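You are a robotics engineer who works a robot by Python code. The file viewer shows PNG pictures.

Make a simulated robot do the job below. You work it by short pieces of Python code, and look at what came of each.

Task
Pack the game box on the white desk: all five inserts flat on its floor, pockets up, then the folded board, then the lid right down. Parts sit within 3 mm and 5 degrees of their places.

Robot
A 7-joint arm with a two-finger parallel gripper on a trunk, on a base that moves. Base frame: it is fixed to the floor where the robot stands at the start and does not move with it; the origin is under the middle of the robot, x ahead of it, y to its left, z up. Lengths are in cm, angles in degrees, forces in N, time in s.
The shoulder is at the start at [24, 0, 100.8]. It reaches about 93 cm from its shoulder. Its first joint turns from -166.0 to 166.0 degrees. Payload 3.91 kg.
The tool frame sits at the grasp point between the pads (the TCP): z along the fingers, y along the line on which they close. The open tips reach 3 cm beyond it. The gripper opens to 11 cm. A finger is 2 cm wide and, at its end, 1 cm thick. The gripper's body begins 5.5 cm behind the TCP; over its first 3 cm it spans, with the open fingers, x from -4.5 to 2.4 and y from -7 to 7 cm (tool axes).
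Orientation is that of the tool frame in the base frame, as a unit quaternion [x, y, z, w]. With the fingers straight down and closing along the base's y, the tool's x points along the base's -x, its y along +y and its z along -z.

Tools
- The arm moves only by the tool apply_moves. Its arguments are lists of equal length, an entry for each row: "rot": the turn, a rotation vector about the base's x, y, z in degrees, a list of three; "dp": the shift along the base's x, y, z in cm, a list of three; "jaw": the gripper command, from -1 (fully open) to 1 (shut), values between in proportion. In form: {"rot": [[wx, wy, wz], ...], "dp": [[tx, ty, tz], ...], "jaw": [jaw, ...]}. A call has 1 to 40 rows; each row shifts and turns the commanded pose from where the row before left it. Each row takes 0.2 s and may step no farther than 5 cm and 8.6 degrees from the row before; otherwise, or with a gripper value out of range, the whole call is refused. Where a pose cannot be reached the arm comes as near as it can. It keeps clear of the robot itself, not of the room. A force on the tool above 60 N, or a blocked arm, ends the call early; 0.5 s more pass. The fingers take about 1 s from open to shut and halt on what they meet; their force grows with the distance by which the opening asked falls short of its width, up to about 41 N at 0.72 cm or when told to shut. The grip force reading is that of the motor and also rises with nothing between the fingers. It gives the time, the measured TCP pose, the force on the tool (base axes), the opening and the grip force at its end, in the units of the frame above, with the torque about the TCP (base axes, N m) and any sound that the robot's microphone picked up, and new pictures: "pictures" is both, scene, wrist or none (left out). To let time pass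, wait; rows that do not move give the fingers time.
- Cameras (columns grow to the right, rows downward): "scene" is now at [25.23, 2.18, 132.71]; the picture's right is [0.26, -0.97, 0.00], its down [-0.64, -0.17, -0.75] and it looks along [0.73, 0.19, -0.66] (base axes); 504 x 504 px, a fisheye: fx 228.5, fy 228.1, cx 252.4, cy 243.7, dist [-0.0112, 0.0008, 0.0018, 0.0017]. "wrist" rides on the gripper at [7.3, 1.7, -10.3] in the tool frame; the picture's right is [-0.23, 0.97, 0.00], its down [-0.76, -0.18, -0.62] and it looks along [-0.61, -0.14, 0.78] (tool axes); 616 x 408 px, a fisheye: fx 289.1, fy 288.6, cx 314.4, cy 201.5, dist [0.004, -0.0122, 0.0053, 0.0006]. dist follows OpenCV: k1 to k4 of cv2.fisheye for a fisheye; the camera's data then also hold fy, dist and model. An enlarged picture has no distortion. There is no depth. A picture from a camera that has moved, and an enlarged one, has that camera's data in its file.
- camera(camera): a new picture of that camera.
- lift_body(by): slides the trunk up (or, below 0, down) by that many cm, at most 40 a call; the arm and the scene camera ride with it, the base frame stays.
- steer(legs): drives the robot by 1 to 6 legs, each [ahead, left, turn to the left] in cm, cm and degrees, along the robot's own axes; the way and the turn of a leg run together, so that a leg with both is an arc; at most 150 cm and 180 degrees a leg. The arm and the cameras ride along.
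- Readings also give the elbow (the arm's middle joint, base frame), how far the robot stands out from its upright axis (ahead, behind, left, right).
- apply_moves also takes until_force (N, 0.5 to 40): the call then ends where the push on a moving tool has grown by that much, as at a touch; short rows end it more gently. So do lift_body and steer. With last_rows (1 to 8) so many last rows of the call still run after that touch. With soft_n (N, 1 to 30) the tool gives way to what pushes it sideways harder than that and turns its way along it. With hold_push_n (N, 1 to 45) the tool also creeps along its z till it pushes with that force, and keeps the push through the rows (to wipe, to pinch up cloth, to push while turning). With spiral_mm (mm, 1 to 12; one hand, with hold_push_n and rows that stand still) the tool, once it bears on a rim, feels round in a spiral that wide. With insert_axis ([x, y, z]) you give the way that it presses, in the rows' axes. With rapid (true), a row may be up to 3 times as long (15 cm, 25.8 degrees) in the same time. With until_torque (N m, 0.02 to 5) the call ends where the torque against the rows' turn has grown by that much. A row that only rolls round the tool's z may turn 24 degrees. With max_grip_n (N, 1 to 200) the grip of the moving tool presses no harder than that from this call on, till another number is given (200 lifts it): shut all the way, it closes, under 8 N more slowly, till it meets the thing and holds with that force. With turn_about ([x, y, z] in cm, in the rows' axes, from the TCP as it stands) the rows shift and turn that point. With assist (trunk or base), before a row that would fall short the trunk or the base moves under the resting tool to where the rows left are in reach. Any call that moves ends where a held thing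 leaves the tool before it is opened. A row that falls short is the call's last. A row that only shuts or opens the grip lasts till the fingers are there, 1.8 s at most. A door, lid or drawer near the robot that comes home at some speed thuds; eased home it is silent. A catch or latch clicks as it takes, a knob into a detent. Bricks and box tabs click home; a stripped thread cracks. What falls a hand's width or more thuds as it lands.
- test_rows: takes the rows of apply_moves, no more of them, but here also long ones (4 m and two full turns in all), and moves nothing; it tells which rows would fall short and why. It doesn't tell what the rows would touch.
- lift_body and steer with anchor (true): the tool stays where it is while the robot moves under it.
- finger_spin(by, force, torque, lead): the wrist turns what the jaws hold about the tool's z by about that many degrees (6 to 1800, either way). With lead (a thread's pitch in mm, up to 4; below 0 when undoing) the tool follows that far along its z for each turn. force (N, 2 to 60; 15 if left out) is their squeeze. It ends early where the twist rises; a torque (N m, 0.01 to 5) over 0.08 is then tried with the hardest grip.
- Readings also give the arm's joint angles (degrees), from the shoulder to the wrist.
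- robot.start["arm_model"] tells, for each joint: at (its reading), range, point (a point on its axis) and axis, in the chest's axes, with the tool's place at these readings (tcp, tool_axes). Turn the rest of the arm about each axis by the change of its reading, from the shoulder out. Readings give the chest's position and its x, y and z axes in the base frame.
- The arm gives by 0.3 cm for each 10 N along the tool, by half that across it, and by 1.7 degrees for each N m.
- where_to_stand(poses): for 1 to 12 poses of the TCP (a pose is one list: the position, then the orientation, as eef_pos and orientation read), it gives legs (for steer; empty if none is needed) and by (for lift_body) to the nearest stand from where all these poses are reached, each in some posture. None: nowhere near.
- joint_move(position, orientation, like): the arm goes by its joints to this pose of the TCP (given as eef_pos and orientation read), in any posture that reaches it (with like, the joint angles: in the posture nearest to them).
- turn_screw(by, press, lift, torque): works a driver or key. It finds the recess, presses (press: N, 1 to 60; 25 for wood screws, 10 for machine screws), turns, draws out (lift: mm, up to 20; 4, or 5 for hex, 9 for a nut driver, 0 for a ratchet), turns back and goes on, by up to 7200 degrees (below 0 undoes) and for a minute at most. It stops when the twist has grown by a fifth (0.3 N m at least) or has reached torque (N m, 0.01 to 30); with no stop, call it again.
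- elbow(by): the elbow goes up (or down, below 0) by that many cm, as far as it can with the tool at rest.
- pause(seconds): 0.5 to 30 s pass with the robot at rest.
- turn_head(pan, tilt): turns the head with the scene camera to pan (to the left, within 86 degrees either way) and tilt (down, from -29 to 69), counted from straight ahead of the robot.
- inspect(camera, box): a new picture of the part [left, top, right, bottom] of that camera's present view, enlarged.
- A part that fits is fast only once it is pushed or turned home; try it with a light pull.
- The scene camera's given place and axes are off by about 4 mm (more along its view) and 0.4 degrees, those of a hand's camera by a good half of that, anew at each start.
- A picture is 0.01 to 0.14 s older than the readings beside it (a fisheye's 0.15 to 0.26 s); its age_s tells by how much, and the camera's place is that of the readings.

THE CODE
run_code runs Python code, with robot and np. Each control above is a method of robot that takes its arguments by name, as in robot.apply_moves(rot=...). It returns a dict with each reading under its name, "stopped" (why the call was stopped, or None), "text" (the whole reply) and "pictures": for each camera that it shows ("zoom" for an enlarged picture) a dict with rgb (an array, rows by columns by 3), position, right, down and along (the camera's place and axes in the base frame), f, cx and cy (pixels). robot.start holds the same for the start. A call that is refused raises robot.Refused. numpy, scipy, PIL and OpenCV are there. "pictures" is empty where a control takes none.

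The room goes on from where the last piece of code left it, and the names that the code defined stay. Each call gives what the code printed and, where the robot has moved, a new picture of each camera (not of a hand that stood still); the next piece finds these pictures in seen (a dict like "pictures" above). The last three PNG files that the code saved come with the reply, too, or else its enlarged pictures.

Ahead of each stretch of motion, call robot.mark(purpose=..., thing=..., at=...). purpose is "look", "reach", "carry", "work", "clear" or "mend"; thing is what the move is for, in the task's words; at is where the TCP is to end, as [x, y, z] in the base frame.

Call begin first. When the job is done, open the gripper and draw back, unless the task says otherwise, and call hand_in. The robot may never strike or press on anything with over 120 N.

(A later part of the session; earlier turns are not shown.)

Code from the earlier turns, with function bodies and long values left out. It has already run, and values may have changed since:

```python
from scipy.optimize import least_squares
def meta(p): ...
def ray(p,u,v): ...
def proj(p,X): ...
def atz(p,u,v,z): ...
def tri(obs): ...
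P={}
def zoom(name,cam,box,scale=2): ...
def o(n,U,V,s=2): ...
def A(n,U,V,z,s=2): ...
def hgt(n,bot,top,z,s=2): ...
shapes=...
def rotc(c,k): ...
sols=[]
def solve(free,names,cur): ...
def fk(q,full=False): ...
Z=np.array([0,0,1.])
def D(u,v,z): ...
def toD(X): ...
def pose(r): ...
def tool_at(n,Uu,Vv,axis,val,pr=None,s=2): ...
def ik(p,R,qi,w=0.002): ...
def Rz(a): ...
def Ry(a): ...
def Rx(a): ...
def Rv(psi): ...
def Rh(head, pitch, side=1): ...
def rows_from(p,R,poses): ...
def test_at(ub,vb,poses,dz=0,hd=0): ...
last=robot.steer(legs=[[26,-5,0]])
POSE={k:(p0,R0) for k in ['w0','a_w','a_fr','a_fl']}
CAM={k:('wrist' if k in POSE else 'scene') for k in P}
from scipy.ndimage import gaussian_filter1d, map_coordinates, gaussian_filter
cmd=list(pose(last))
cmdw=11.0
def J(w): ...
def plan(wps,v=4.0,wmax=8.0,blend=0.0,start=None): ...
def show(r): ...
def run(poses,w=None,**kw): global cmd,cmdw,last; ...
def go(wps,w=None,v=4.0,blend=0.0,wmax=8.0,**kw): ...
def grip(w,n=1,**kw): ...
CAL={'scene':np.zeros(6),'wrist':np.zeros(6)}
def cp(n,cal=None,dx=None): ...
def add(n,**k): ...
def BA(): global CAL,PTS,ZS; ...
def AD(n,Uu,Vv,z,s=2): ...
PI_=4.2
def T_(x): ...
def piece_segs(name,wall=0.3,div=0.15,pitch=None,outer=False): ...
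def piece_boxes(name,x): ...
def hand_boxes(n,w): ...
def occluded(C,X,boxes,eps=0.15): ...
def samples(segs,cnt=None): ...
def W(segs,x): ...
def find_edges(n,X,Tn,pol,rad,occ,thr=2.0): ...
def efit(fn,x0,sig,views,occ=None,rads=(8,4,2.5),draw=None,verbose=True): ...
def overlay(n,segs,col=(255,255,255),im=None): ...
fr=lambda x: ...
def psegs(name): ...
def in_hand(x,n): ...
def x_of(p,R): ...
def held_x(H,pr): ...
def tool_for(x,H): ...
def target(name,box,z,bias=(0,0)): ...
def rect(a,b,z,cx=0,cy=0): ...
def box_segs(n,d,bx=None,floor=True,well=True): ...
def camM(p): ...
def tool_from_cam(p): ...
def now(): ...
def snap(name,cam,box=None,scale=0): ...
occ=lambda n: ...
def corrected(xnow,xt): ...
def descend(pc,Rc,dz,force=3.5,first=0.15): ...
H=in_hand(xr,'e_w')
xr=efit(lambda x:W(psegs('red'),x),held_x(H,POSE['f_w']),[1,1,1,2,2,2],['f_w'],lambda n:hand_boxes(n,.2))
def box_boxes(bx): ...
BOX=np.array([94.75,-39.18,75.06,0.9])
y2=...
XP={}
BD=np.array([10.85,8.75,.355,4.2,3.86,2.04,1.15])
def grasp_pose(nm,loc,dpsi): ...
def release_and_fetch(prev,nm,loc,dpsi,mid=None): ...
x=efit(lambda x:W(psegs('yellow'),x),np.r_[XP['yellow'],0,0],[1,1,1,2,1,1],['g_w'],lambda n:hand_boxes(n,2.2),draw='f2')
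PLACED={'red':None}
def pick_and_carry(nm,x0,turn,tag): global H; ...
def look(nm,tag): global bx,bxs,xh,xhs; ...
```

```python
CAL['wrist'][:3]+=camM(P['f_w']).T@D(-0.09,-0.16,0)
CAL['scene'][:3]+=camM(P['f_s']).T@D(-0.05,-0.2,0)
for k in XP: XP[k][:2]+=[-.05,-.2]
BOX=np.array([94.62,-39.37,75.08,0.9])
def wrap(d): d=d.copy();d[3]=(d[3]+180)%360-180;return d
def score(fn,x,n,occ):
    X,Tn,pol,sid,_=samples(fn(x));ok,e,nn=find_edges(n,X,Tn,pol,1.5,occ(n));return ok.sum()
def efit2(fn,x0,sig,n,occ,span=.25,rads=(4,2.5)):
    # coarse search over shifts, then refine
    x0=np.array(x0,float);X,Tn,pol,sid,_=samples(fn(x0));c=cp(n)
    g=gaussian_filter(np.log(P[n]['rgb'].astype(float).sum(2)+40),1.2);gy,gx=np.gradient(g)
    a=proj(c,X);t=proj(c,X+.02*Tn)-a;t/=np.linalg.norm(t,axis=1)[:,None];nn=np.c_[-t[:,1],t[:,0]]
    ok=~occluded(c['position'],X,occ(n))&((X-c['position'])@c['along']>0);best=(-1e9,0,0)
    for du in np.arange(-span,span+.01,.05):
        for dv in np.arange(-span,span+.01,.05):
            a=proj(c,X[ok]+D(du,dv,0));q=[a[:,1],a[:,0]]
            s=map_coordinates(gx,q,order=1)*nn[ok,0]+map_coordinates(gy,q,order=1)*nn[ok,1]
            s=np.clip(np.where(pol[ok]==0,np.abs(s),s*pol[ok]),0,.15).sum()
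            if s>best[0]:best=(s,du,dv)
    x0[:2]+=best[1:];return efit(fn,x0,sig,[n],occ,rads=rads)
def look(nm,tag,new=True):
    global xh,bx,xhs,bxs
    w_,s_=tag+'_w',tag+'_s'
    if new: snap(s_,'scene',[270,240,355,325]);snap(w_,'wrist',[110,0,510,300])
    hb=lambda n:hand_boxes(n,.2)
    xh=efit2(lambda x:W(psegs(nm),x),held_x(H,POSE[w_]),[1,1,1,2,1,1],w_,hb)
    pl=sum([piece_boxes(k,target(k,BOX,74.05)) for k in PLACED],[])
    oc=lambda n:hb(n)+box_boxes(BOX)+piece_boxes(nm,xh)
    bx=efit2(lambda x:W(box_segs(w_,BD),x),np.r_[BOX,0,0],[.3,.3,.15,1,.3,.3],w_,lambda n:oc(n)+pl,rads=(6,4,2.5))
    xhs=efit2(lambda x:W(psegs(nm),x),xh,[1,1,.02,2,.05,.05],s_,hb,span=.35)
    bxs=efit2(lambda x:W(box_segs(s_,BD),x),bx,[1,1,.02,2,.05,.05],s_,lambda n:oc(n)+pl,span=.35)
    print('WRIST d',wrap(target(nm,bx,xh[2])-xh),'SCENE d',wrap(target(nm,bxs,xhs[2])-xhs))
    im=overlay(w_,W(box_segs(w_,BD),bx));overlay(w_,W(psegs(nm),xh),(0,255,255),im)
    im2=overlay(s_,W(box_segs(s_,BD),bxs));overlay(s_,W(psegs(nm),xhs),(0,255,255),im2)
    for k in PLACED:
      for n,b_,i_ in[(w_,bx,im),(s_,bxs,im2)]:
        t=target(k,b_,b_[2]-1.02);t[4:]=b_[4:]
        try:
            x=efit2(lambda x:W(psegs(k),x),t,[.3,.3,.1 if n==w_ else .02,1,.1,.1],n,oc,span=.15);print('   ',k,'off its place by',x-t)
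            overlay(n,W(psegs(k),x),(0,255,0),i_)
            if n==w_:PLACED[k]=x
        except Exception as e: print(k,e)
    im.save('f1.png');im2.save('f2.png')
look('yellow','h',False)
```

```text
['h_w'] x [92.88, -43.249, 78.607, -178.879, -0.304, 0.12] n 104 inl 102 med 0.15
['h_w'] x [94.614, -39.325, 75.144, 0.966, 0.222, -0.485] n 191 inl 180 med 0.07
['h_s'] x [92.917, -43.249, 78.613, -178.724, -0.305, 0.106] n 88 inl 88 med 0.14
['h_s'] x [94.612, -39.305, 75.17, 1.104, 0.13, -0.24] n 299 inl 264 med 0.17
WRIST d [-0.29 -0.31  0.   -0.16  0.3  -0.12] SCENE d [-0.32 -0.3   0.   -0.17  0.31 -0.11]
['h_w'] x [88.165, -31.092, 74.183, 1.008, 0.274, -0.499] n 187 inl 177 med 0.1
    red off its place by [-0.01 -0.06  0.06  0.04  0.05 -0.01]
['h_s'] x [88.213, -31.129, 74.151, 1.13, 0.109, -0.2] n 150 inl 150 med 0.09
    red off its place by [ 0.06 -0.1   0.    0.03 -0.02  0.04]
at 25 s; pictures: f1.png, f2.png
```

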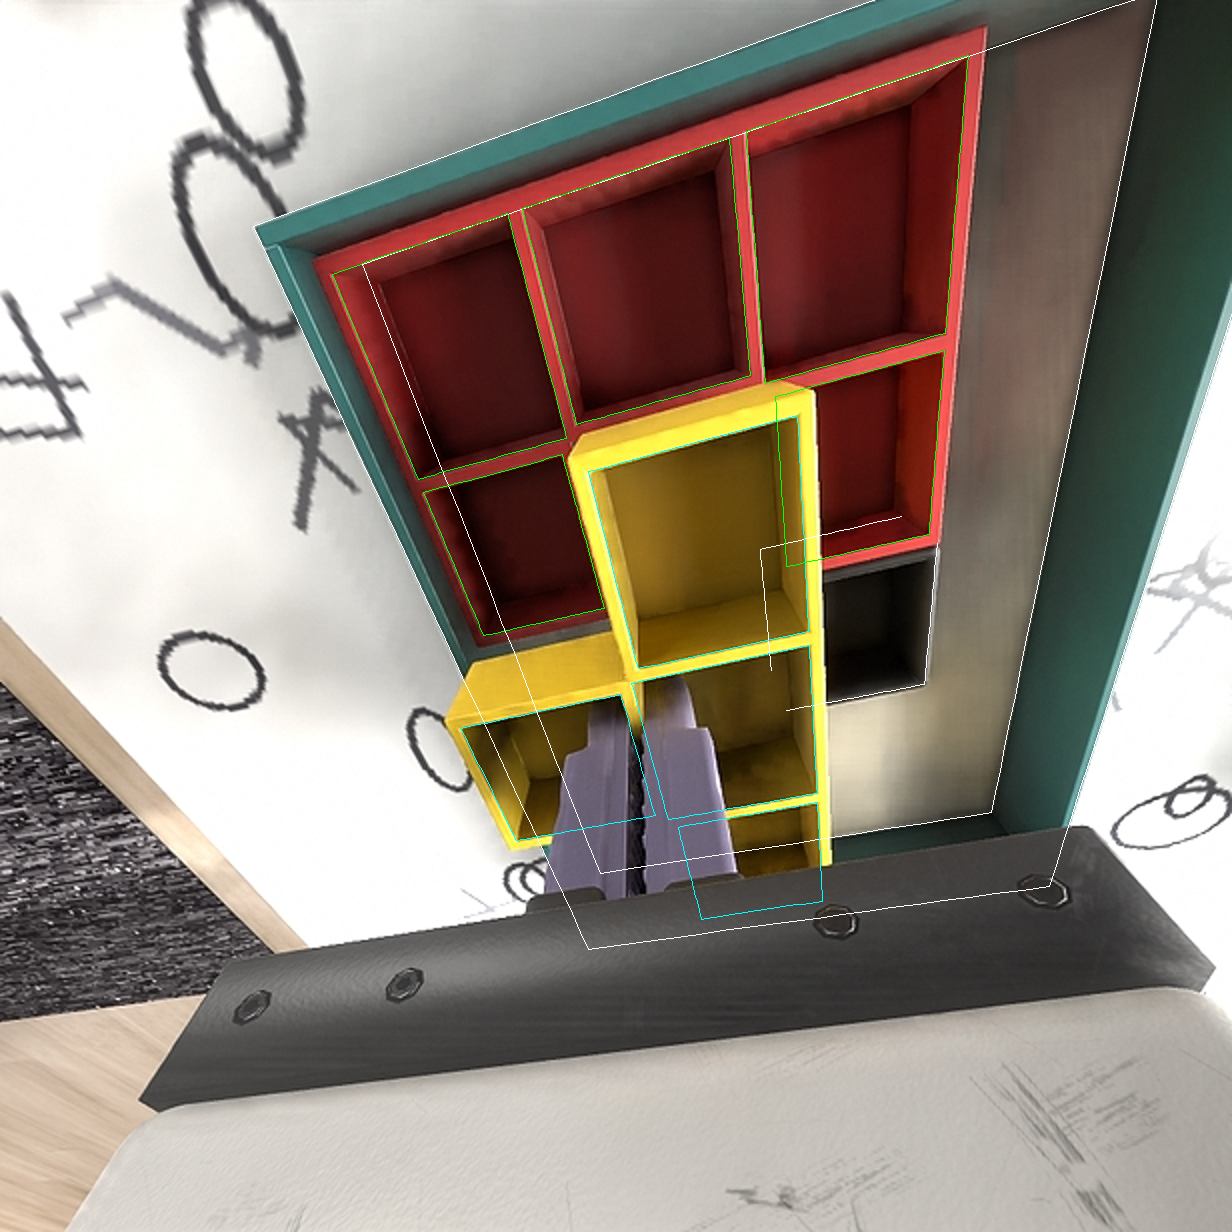

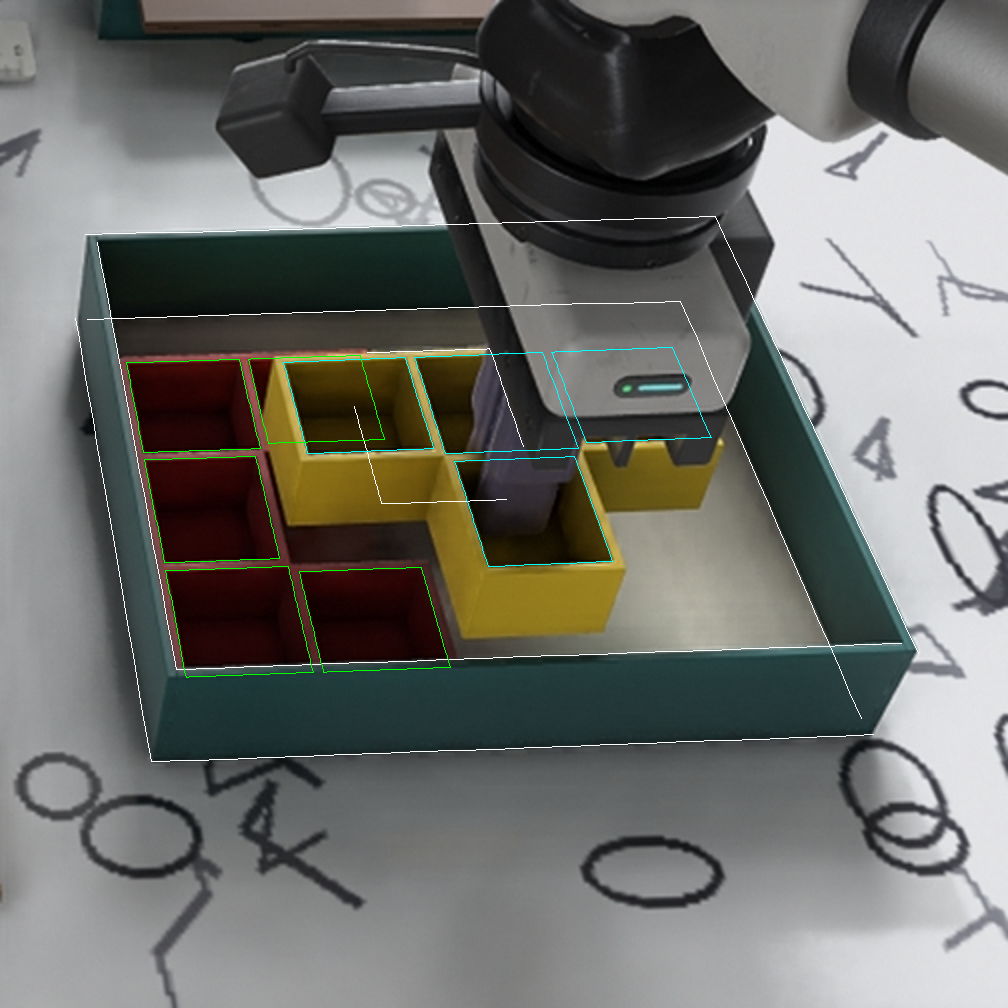

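```python
def target6(name,box,z,bias=(0,0),dyaw=0):
    k,cs=sols[0][name];c=np.array(cs[0])-rotc(shapes[name][0],k)
    p,R=T_(box);return x_of(p+R@np.array([(c[0]-2)*PI_+bias[0],(c[1]-1.5)*PI_+bias[1],z-box[2]]),R@Rz(90*k+dyaw))
pc,Rc=corrected(xh,target6('yellow',bx,xh[2],(0.05,0.0)))
print(toD(pc-cmd[0]))
descend(pc,Rc,xh[2]-(bx[2]-1.07))
H=in_hand(xh,'h_w');look('yellow','i')
```

```text
[-0.32 -0.38 -0.02]
t 28.8 stop stopped in row 15: the force on the tool changed by as much as was asked; the commanded pose now lies on the row's line, as far along as the tool got | uvz [ 90.37 -39.57  75.1 ] err [ 0.   -0.07  0.1 ] rerr [-0.17  0.16  0.13] F [0.44 0.08 0.4 ] T [0.03 0.02 0.  ] w 0.17 gf 41.6 q [60.6, 92.3, -99.4, 106.1, 89.6, -80.3, 117.6] elb [ 57.46 -53.36 101.79] chest [39.82, -5.09, 100.82]
    joints allow a turn about the tool's z of [50.0, -290.0]
    stopped in row 15 the force on the tool changed by as much as was asked; the commanded pose now lies on the row's line, as far along as the tool got
t: 28.8
eef_pos: [97.93, -11.93, 75.1]
orientation: [0.589, 0.808, 0.001, 0.0]
ft_force: [0.4, 0.2, 0.4]
torque: [0.02, 0.03, 0.0]
width: 0.17
grasp_force: 41.6
joint angles: [60.6, 92.3, -99.4, 106.1, 89.6, -80.3, 117.6]
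elbow: [70.37, -34.6, 101.79]
joints allow a turn about the tool's z of: [50.0, -290.0]
trunk travel left (down, up): [-52.3, 15.9]
robot x, y, heading: [25.72, -5.21, -0.1]
stands out: [78.2, 34.0, 34.0, 36.8]
chest position: [39.82, -5.09, 100.82]
chest axes: [[1.0, 0.0, 0.0], [0.0, 1.0, 0.0], [0.0, 0.0, 1.0]]
head pan, tilt: [14.8, 41.2]
stopped in row 15: the force on the tool changed by as much as was asked; the commanded pose now lies on the row's line, as far along as the tool got
['i_w'] x [92.486, -43.511, 74.039, -178.996, 0.149, -0.396] n 103 inl 101 med 0.12
['i_w'] x [94.55, -39.335, 75.043, 0.69, 0.116, 0.026] n 109 inl 102 med 0.1
['i_s'] x [92.751, -43.604, 74.047, -178.585, 0.15, -0.414] n 82 inl 82 med 0.17
['i_s'] x [94.622, -39.309, 75.164, 0.985, 0.07, -0.023] n 307 inl 280 med 0.3
WRIST d [ 0.02 -0.05  0.   -0.31 -0.15  0.4 ] SCENE d [-0.16  0.06  0.   -0.43 -0.15  0.41]
['i_w'] x [88.089, -31.038, 74.067, 0.786, 0.239, -0.297] n 190 inl 190 med 0.17
    red off its place by [-0.06 -0.03  0.04  0.1   0.12 -0.32]
['i_s'] x [88.221, -31.132, 74.149, 1.099, 0.069, -0.096] n 182 inl 182 med 0.08
    red off its place by [ 0.04 -0.11  0.    0.11 -0.   -0.07]
at 29 s; pictures: scene, wrist, f1.png, f2.png
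```

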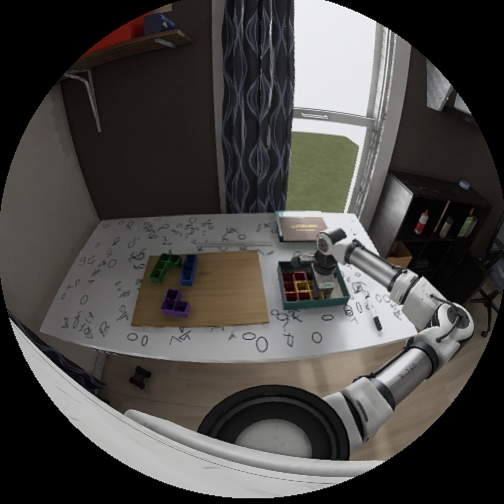

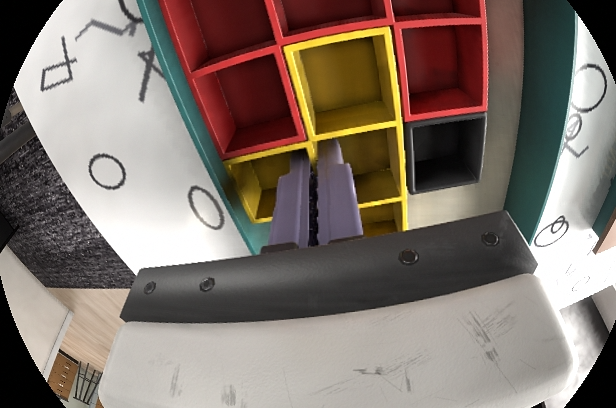

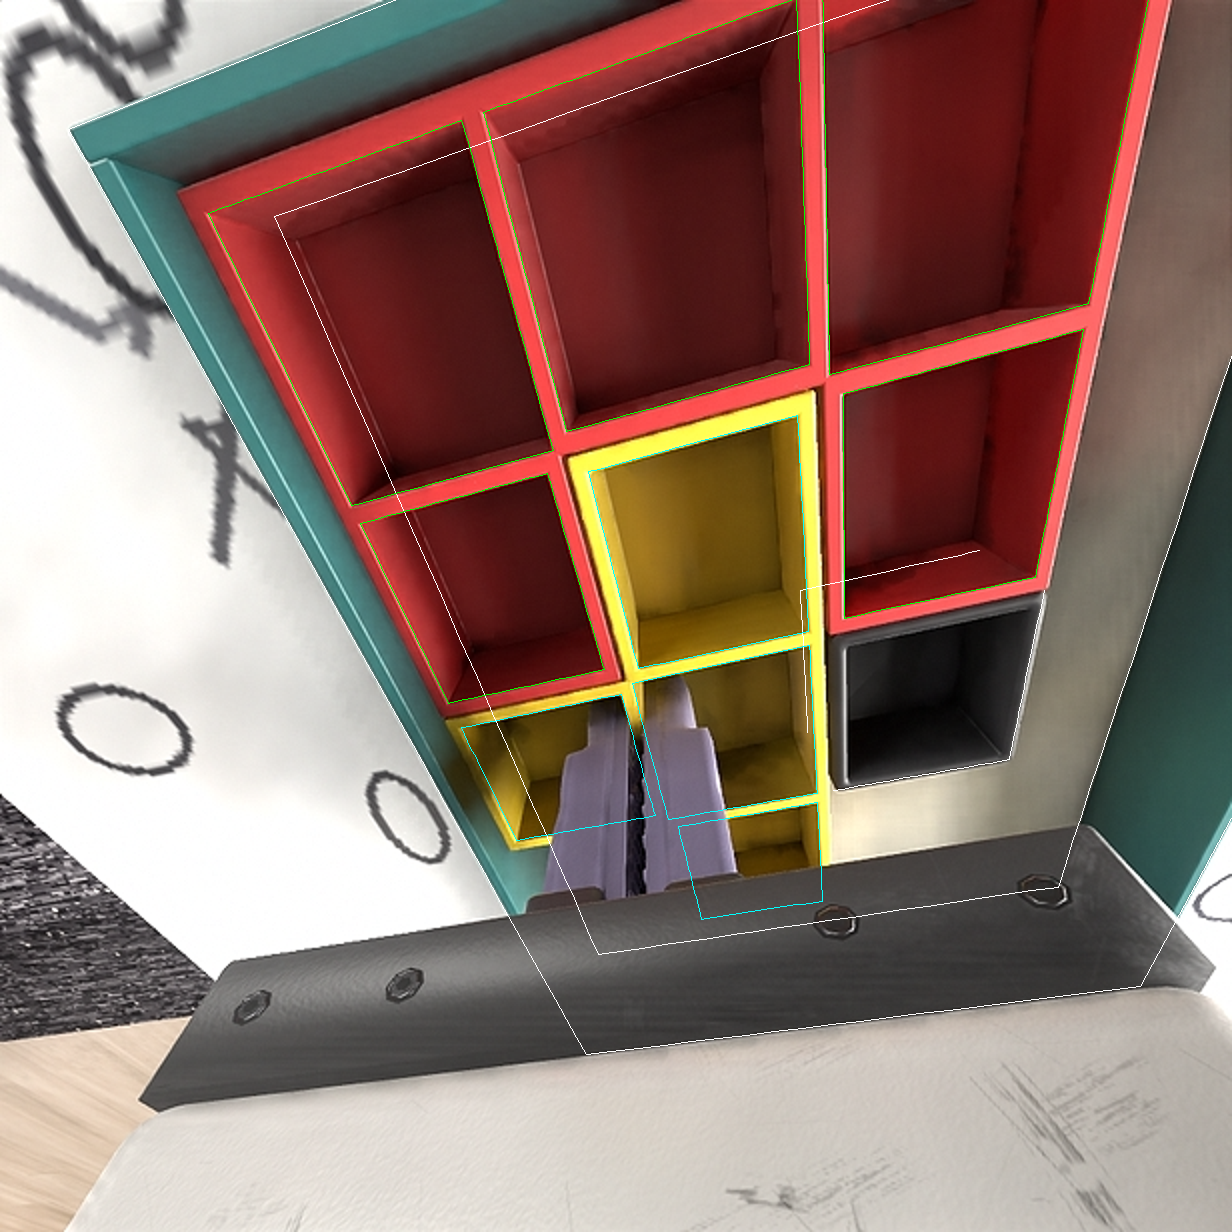

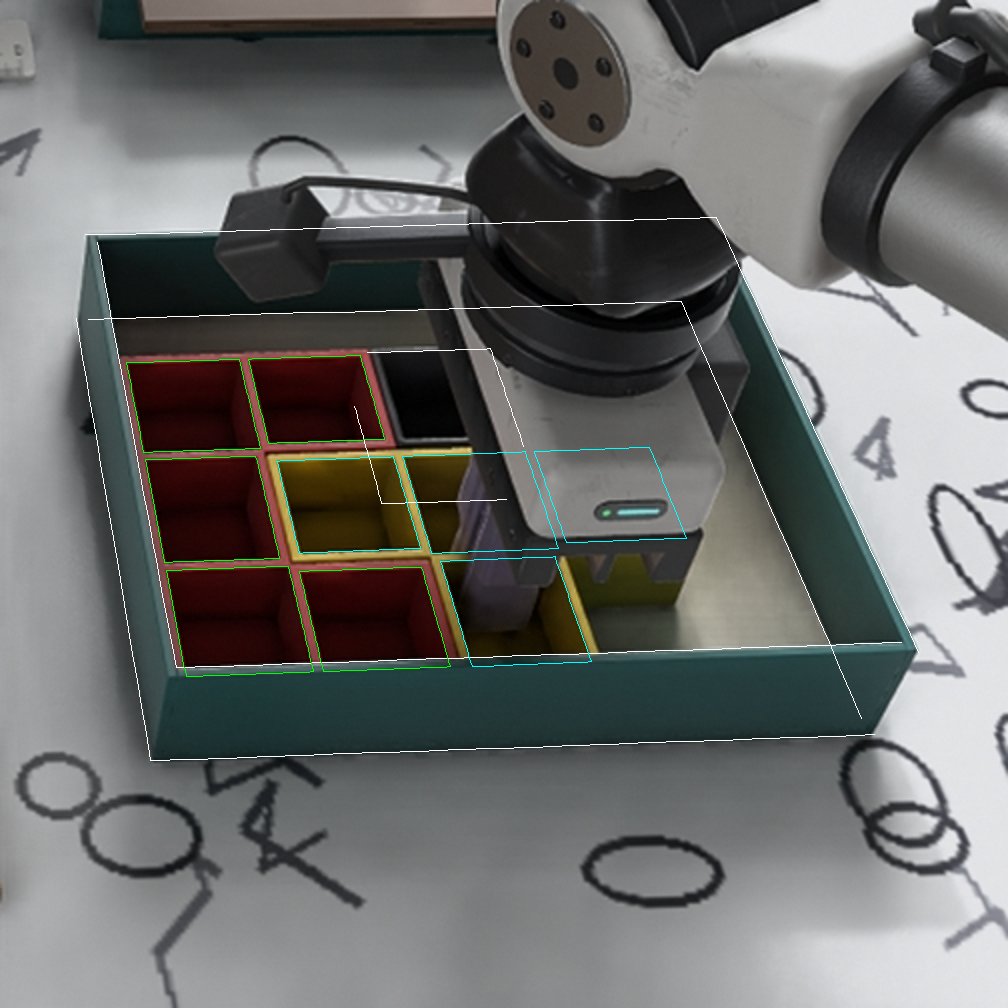

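```python
def test(poses):
    rot,dp=rows_from(cmd[0],cmd[1],poses);t=robot.test_rows(rot=rot,dp=dp,jaw=[J(cmdw)]*len(dp))['text'];print(t);return 'every row' in t
def run(poses,w=None,**kw):
    global last,cmd,cmdw
    n=len(poses)
    ws=[cmdw]*n if w is None else ([w]*n if np.isscalar(w) else list(w))
    assert n<=40,n
    rot,dp=rows_from(cmd[0],cmd[1],poses)
    last=robot.apply_moves(rot=rot,dp=dp,jaw=[J(x) for x in ws],**kw)
    allp=[tuple(cmd)]+list(poses)
    cmd=[poses[-1][0].copy(),poses[-1][1].copy()];cmdw=ws[-1]
    show(last)
    if any(k in kw for k in('hold_push_n','soft_n')): cmd=list(pose(last))
    elif last['stopped']:
        p,R=pose(last);c=[(a[0]*(1-s)+b[0]*s,b[1] if s>.5 else a[1]) for a,b in zip(allp[:-1],allp[1:]) for s in np.linspace(0,1,21)]
        cmd=list(min(c,key=lambda q:np.linalg.norm(q[0]-p)))
        if np.linalg.norm(cmd[0]-p)>.3: cmd=[p,R]
    return last
PLACED['yellow']=None
q,R=grasp_pose('green',(0,6.3),-90)
assert test([(cmd[0]+7*Z,cmd[1]),(q+6.4*Z,R),(q,R)])
release_and_fetch('yellow','green',(0,6.3),-90)
snap('j_w','wrist',[110,0,510,300])
x=efit2(lambda x:W(psegs('green'),x),np.r_[XP['green'],0,0],[1,1,1,2,1,1],'j_w',lambda n:hand_boxes(n,2.2))
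print(in_hand(x,'j_w'))
```

```text
every row is in reach
t 29.6 stop None | uvz [ 90.28 -39.53  75.01] err [-0.09  0.04 -0.09] rerr [0. 0. 0.] F [-0.2   0.37  0.2 ] T [ 0.01  0.02 -0.03] w 2.19 gf 0.0 q [60.7, 92.3, -99.4, 106.3, 89.5, -80.3, 117.6] elb [ 57.43 -53.38 101.47] chest [39.82, -5.09, 100.82]
    mean force [-0.03, 0.01, 0.06]
    joints allow a turn about the tool's z of [50.0, -290.0]
t 34.6 stop None | uvz [104.15  13.93  75.41] err [-0.04  0.1  -0.24] rerr [-0.29 -0.18 -0.  ] F [0.02 0.41 0.8 ] T [-0.    0.02  0.05] w 2.19 gf 0.0 q [-18.4, 89.2, -97.2, 56.5, 92.9, -83.7, 157.1] elb [ 82.11 -14.38  99.89] chest [39.82, -5.08, 100.84]
    joints allow a turn about the tool's z of [10.0, -330.0]
['j_w'] x [97.982, 14.926, 74.546, -9.197, -0.136, -0.381] n 114 inl 114 med 0.08
(array([-0.04, -6.17,  1.05]), array([[-1., -0., -0.],
       [-0.,  1., -0.],
       [ 0., -0., -1.]]))
at 35 s; pictures: scene, wrist, 115_zoom.png
```

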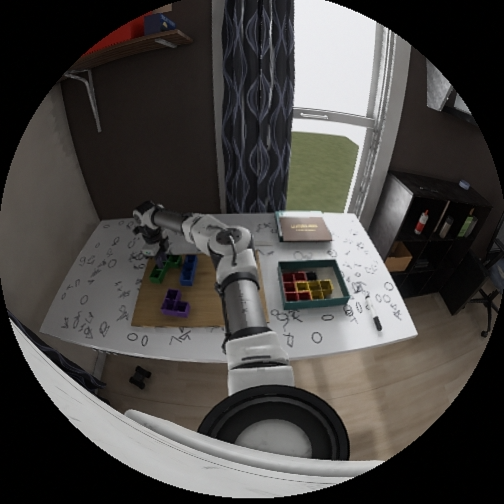

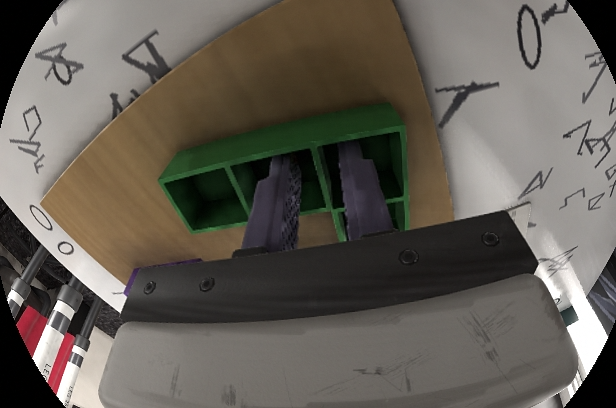

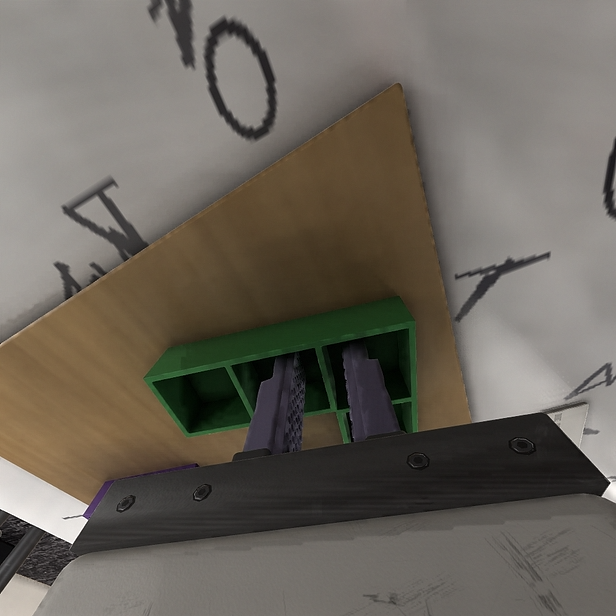

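```python
snap('j_s','scene',[270,240,355,325])
BOX=np.array([94.6,-39.34,75.1,0.92])
pick_and_carry('green',x,190,'k')
```

```text
t 35.4 stop None | uvz [104.13  13.89  75.44] err [-0.05  0.06 -0.21] rerr [-0.04 -0.16 -0.25] F [-0.37  0.84  0.6 ] T [0.06 0.07 0.  ] w 0.16 gf 40.3 q [-18.1, 89.2, -97.1, 56.8, 93.0, -83.5, 157.4] elb [ 82.31 -14.61  99.94] chest [39.82, -5.09, 100.84]
    mean force [-0.17, 0.01, -0.01]
    joints allow a turn about the tool's z of [10.0, -330.0]
['k_w0'] x [97.767, 14.858, 74.58, -9.323, -0.14, -0.358] n 104 inl 104 med 0.06
[ 0.01 -6.33  0.91]
t 41.2 stop None | uvz [ 90.34 -47.91  79.43] err [-0.16 -0.1  -0.06] rerr [-0.07  0.43 -0.27] F [-0.38  0.11 -0.4 ] T [-0.04  0.01  0.02] w 0.16 gf 40.8 q [65.0, 91.7, -92.4, 97.6, 91.2, -87.7, -74.9] elb [ 54.93 -54.38 101.39] chest [39.69, -5.06, 100.58]
    joints allow a turn about the tool's z of [260.0, -90.0]
['k_w'] x [96.851, -47.947, 78.372, -179.446, -0.282, 0.296] n 105 inl 105 med 0.07
['k_w'] x [94.509, -39.62, 75.058, 0.918, 0.617, 0.137] n 127 inl 122 med 0.1
['k_s'] x [97.034, -47.937, 78.388, -179.321, -0.295, 0.272] n 112 inl 105 med 0.32
['k_s'] x [94.62, -39.307, 75.121, 1.359, 0.596, -0.023] n 314 inl 259 med 0.37
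WRIST d [-0.11 -0.04  0.    0.36  0.28 -0.3 ] SCENE d [-0.12  0.28  0.    0.68  0.3  -0.27]
numpy/_core/fromnumeric.py:3860: RuntimeWarning: Mean of empty slice.
  return _methods._mean(a, axis=axis, dtype=dtype,
numpy/_core/_methods.py:144: RuntimeWarning: invalid value encountered in scalar divide
  ret = ret.dtype.type(ret / rcount)
['k_w'] x [87.926, -31.472, 74.038, 0.918, 0.617, 0.137] n 0 inl 0 med nan
    red off its place by [-0.15 -0.15  0.    0.    0.    0.  ]
['k_s'] x [88.209, -31.151, 74.112, 1.14, 0.424, -0.107] n 182 inl 182 med 0.11
    red off its place by [ 0.09 -0.09  0.01 -0.22 -0.17 -0.08]
['k_w'] x [92.327, -44.003, 74.038, 180.918, 0.617, 0.137] n 0 inl 0 med nan
    yellow off its place by [-0.15 -0.15  0.    0.    0.    0.  ]
['k_s'] x [92.592, -43.57, 74.11, 181.477, 0.493, -0.141] n 134 inl 134 med 0.16
    yellow off its place by [-0.03 -0.01  0.01  0.12 -0.1  -0.12]
at 41 s; pictures: scene, wrist, f1.png, f2.png
```

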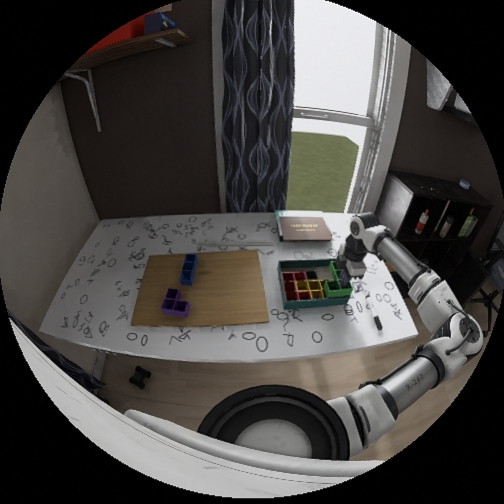

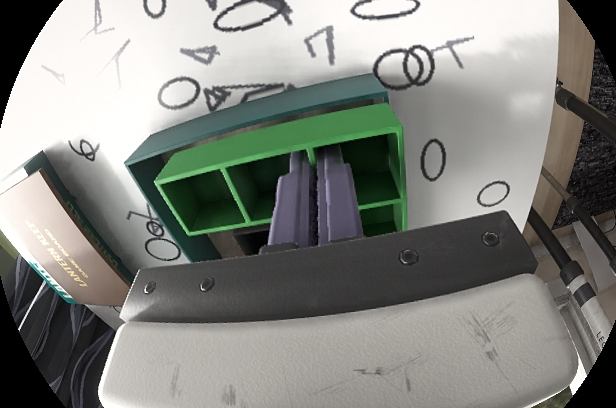

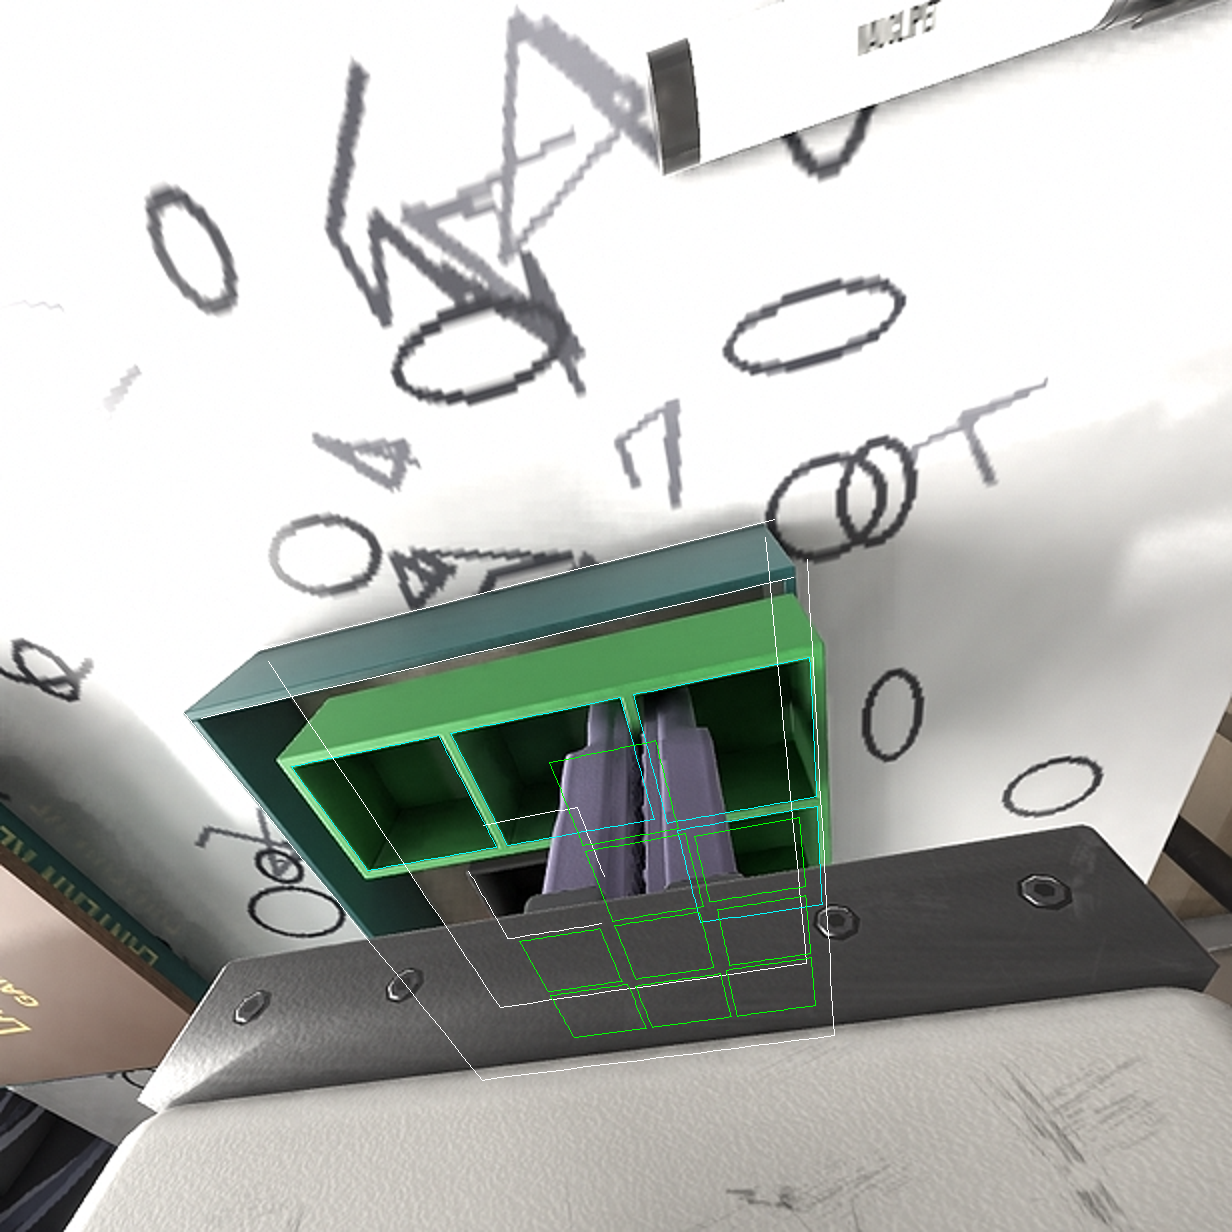

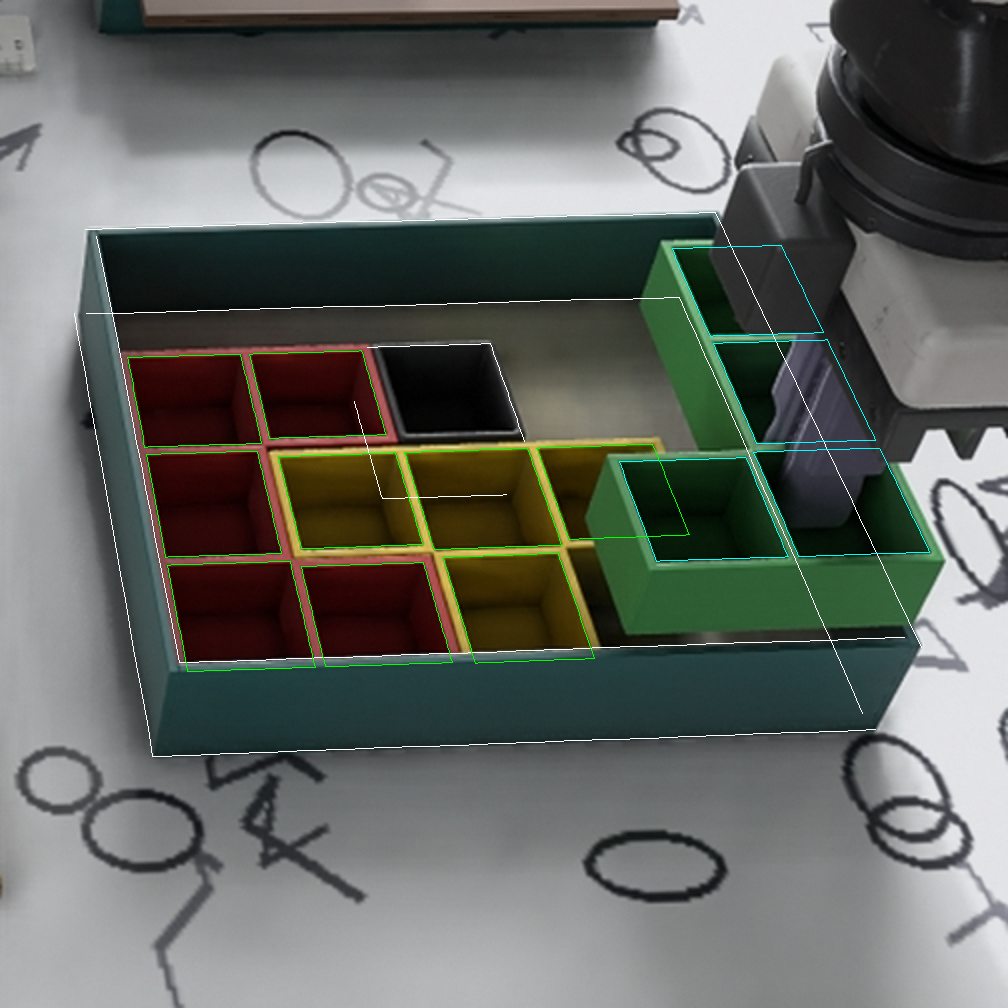

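```python
snap('k_w2','wrist',[335,60,425,150],2);snap('k_w3','wrist',[110,115,210,215],2);snap('k_s2','scene',[303,258,357,312],2);
```

```text
at 41 s; pictures: k_w2.png, k_w3.png, k_s2.png
```

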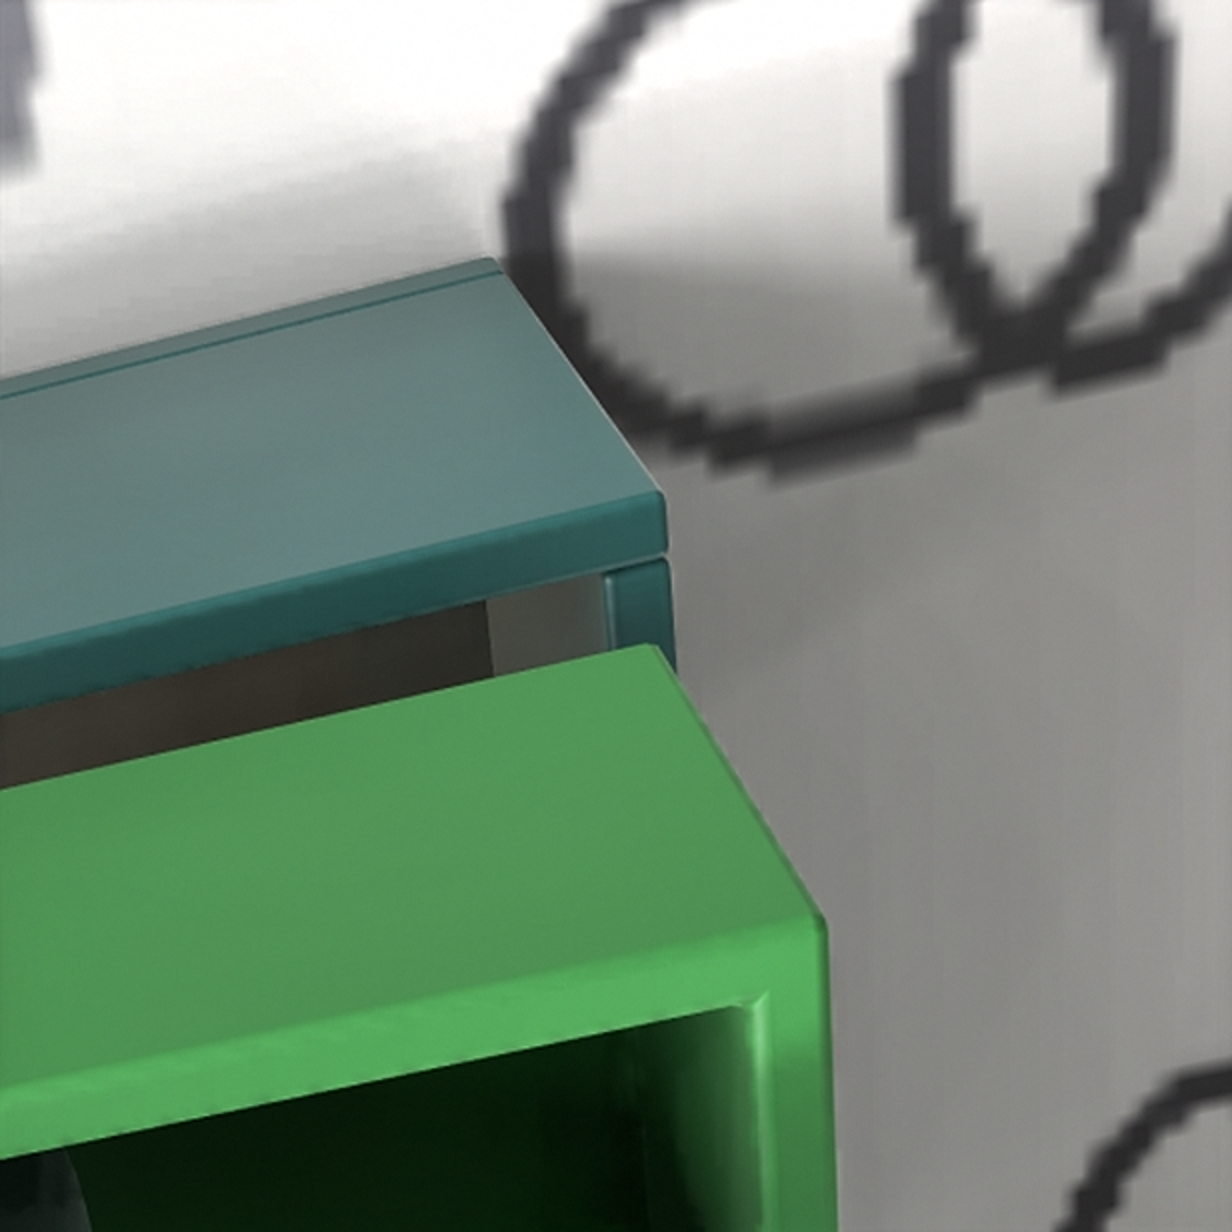

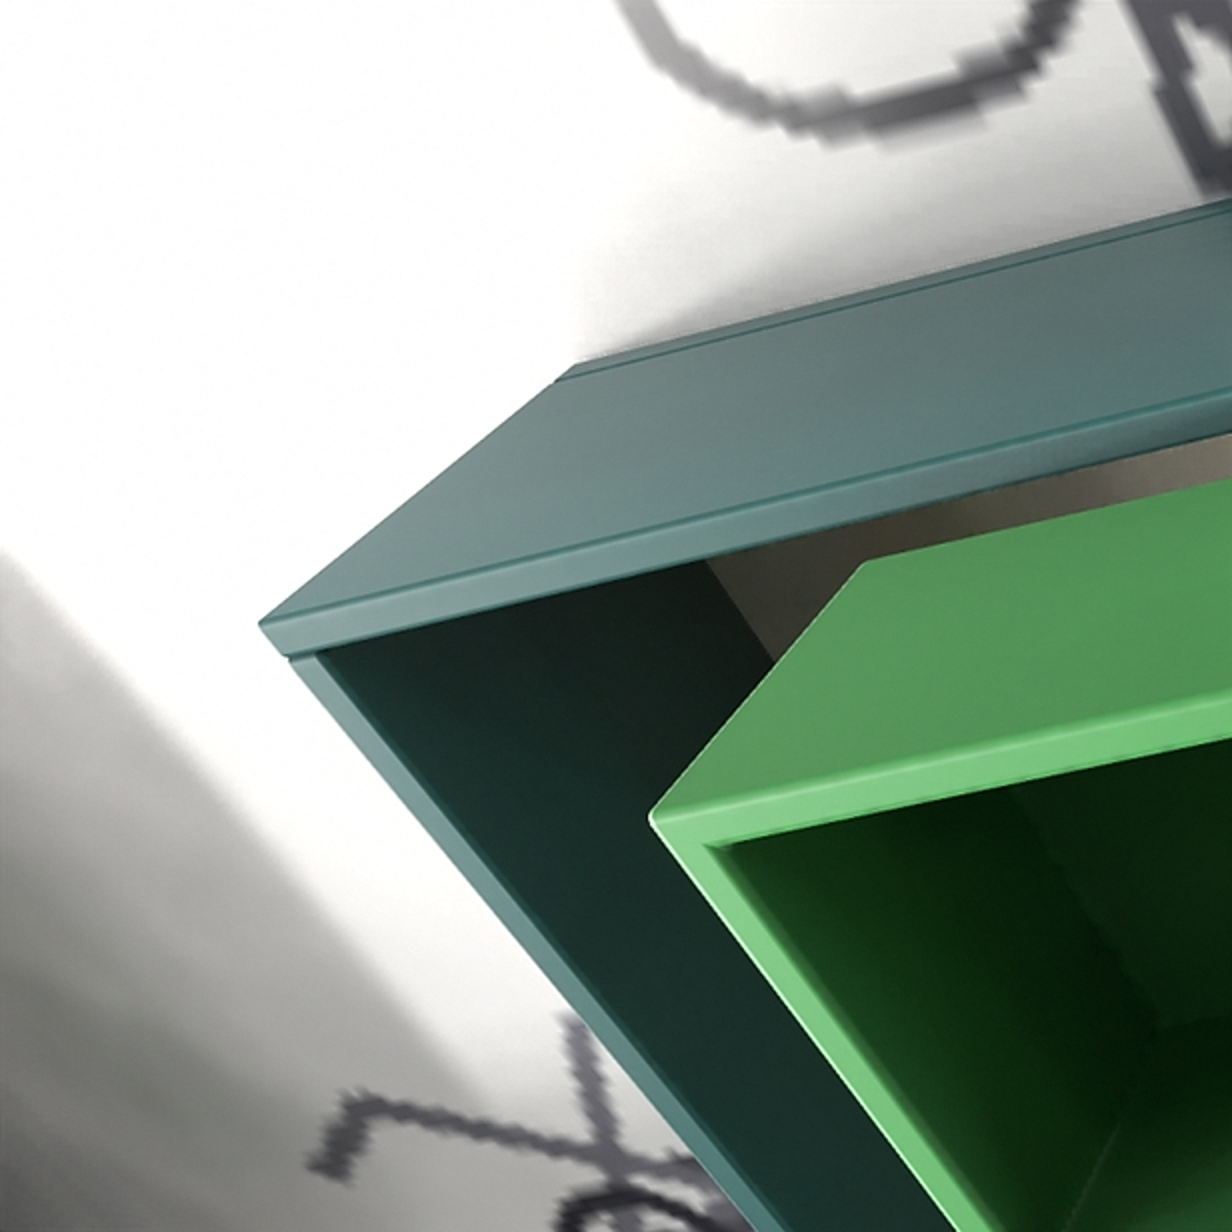

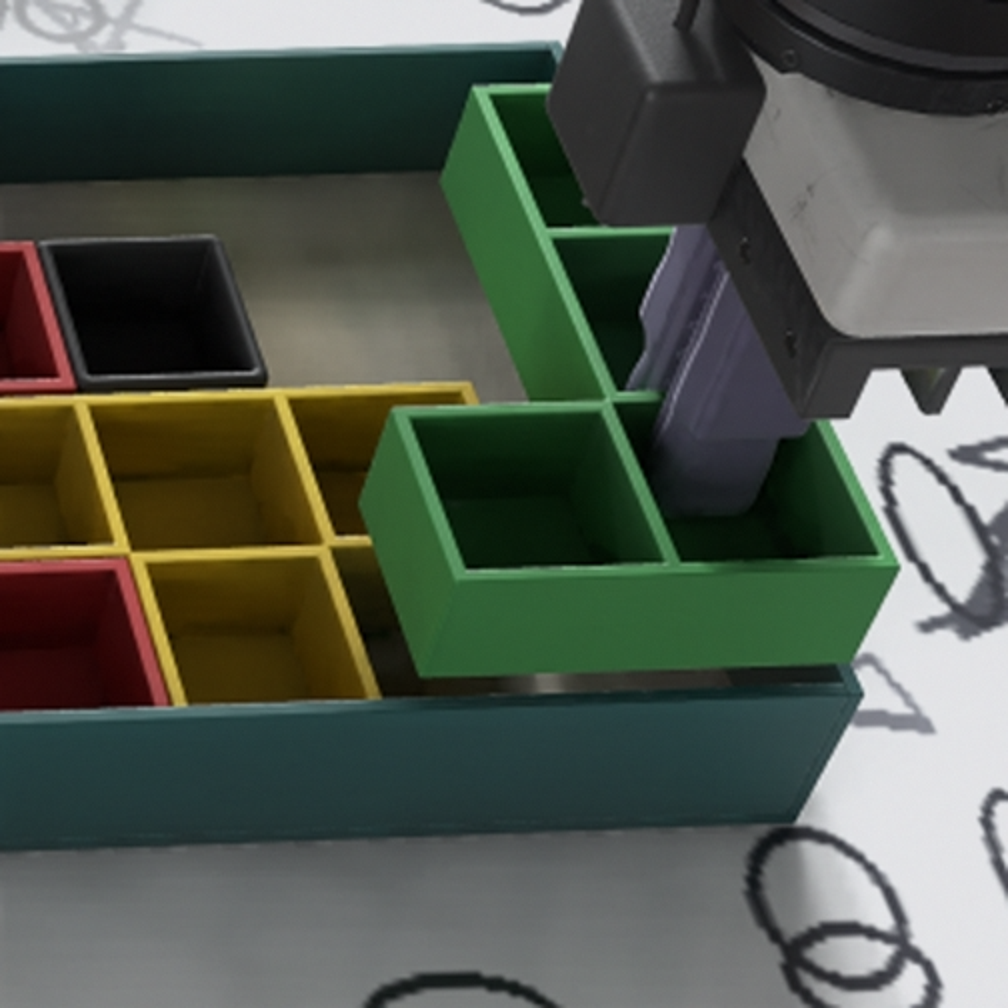

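```python
ob=[('k_w2','B',(1,-1,0,0),664,490),('k_w2','B',(1,-1,1,0),603,572),('k_w2','B',(1,-1,0,1),492,256),('k_w3','B',(1,1,0,0),257,622),('k_w3','B',(1,1,1,0),322,650),('k_w3','B',(1,1,0,1),577,362),
('k_s2','B',(1,-1,0,0),863,692),('k_s2','B',(1,-1,1,0),843,681),('k_s2','B',(1,-1,0,1),797,822),('k_s2','B',(1,1,0,0),557,41),
('k_w2','G',(-2.04,10.44,0),826,910),('k_w2','G',(-2.04,10.44,1),658,642),('k_w3','G',(-2.04,-2.04,0),646,817),('k_w3','G',(-2.04,-2.04,1),863,562),('k_w','G',(2.04,-2.04,0),364,879),
('k_s2','G',(-2.04,10.44,0),901,567),('k_s2','G',(-2.04,10.44,1),851,663),('k_s2','G',(6.24,10.44,0),454,579),('k_s2','G',(6.24,10.44,1),421,676),('k_s2','G',(6.24,6.36,0),390,406),('k_s2','G',(6.24,6.36,1),358,501),('k_s2','G',(2.04,-2.04,0),470,86),('k_s2','G',(2.04,-2.04,1),440,182),
('k_s','B',(-1,1,0,0),87,229),('k_s','B',(-1,-1,0,1),154,756),('k_s','B',(-1,-1,0,0),169,670)]
def f(x):
    g,b,dw,ds,(bb,t,h,hh)=x[:6],x[6:10],x[10:16],x[16:22],x[22:26];r=[dw/[.1,.1,.1,.25,.25,.25],ds/[.15,.15,.15,.1,.1,.1]]
    for n,k,c,u,v in ob:
        p,R=T_(b if k=='B' else g)
        X=p+R@(np.array([c[0]*(bb+2.1-t*c[2]),c[1]*(bb-t*c[2]),-h*c[3]]) if k=='B' else np.array([c[0],c[1],-hh*c[2]]))
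        r.append((proj(cp(n,dx=dw if CAM[n]=='wrist' else ds),X)[0]*2+.5-[u,v])/(2 if CAM[n]=='wrist' else 1))
    return np.concatenate(r)
s=least_squares(f,np.r_[xh,BOX,np.zeros(12),8.75,.3,4.3,3]);x=s.x
print(x[:6],x[6:10],x[10:16],x[16:22],x[22:],np.abs(s.fun[12:]).mean())
print(wrap(target('green',x[6:10],x[2])-x[:6]))
xg,bg=x[:6],x[6:10]
```

```text
[  96.87  -47.9    78.43 -179.31   -0.08    0.23] [ 94.81 -39.47  74.82   0.96] [ 0.02  0.02  0.1  -0.08 -0.14  0.01] [-0.04 -0.04 -0.24  0.   -0.08 -0.02] [8.75 0.29 4.37 2.94] 0.6821781088195734
[ 0.18  0.07  0.    0.27  0.08 -0.23]
at 41 s; pictures: none, as the robot has not moved
```

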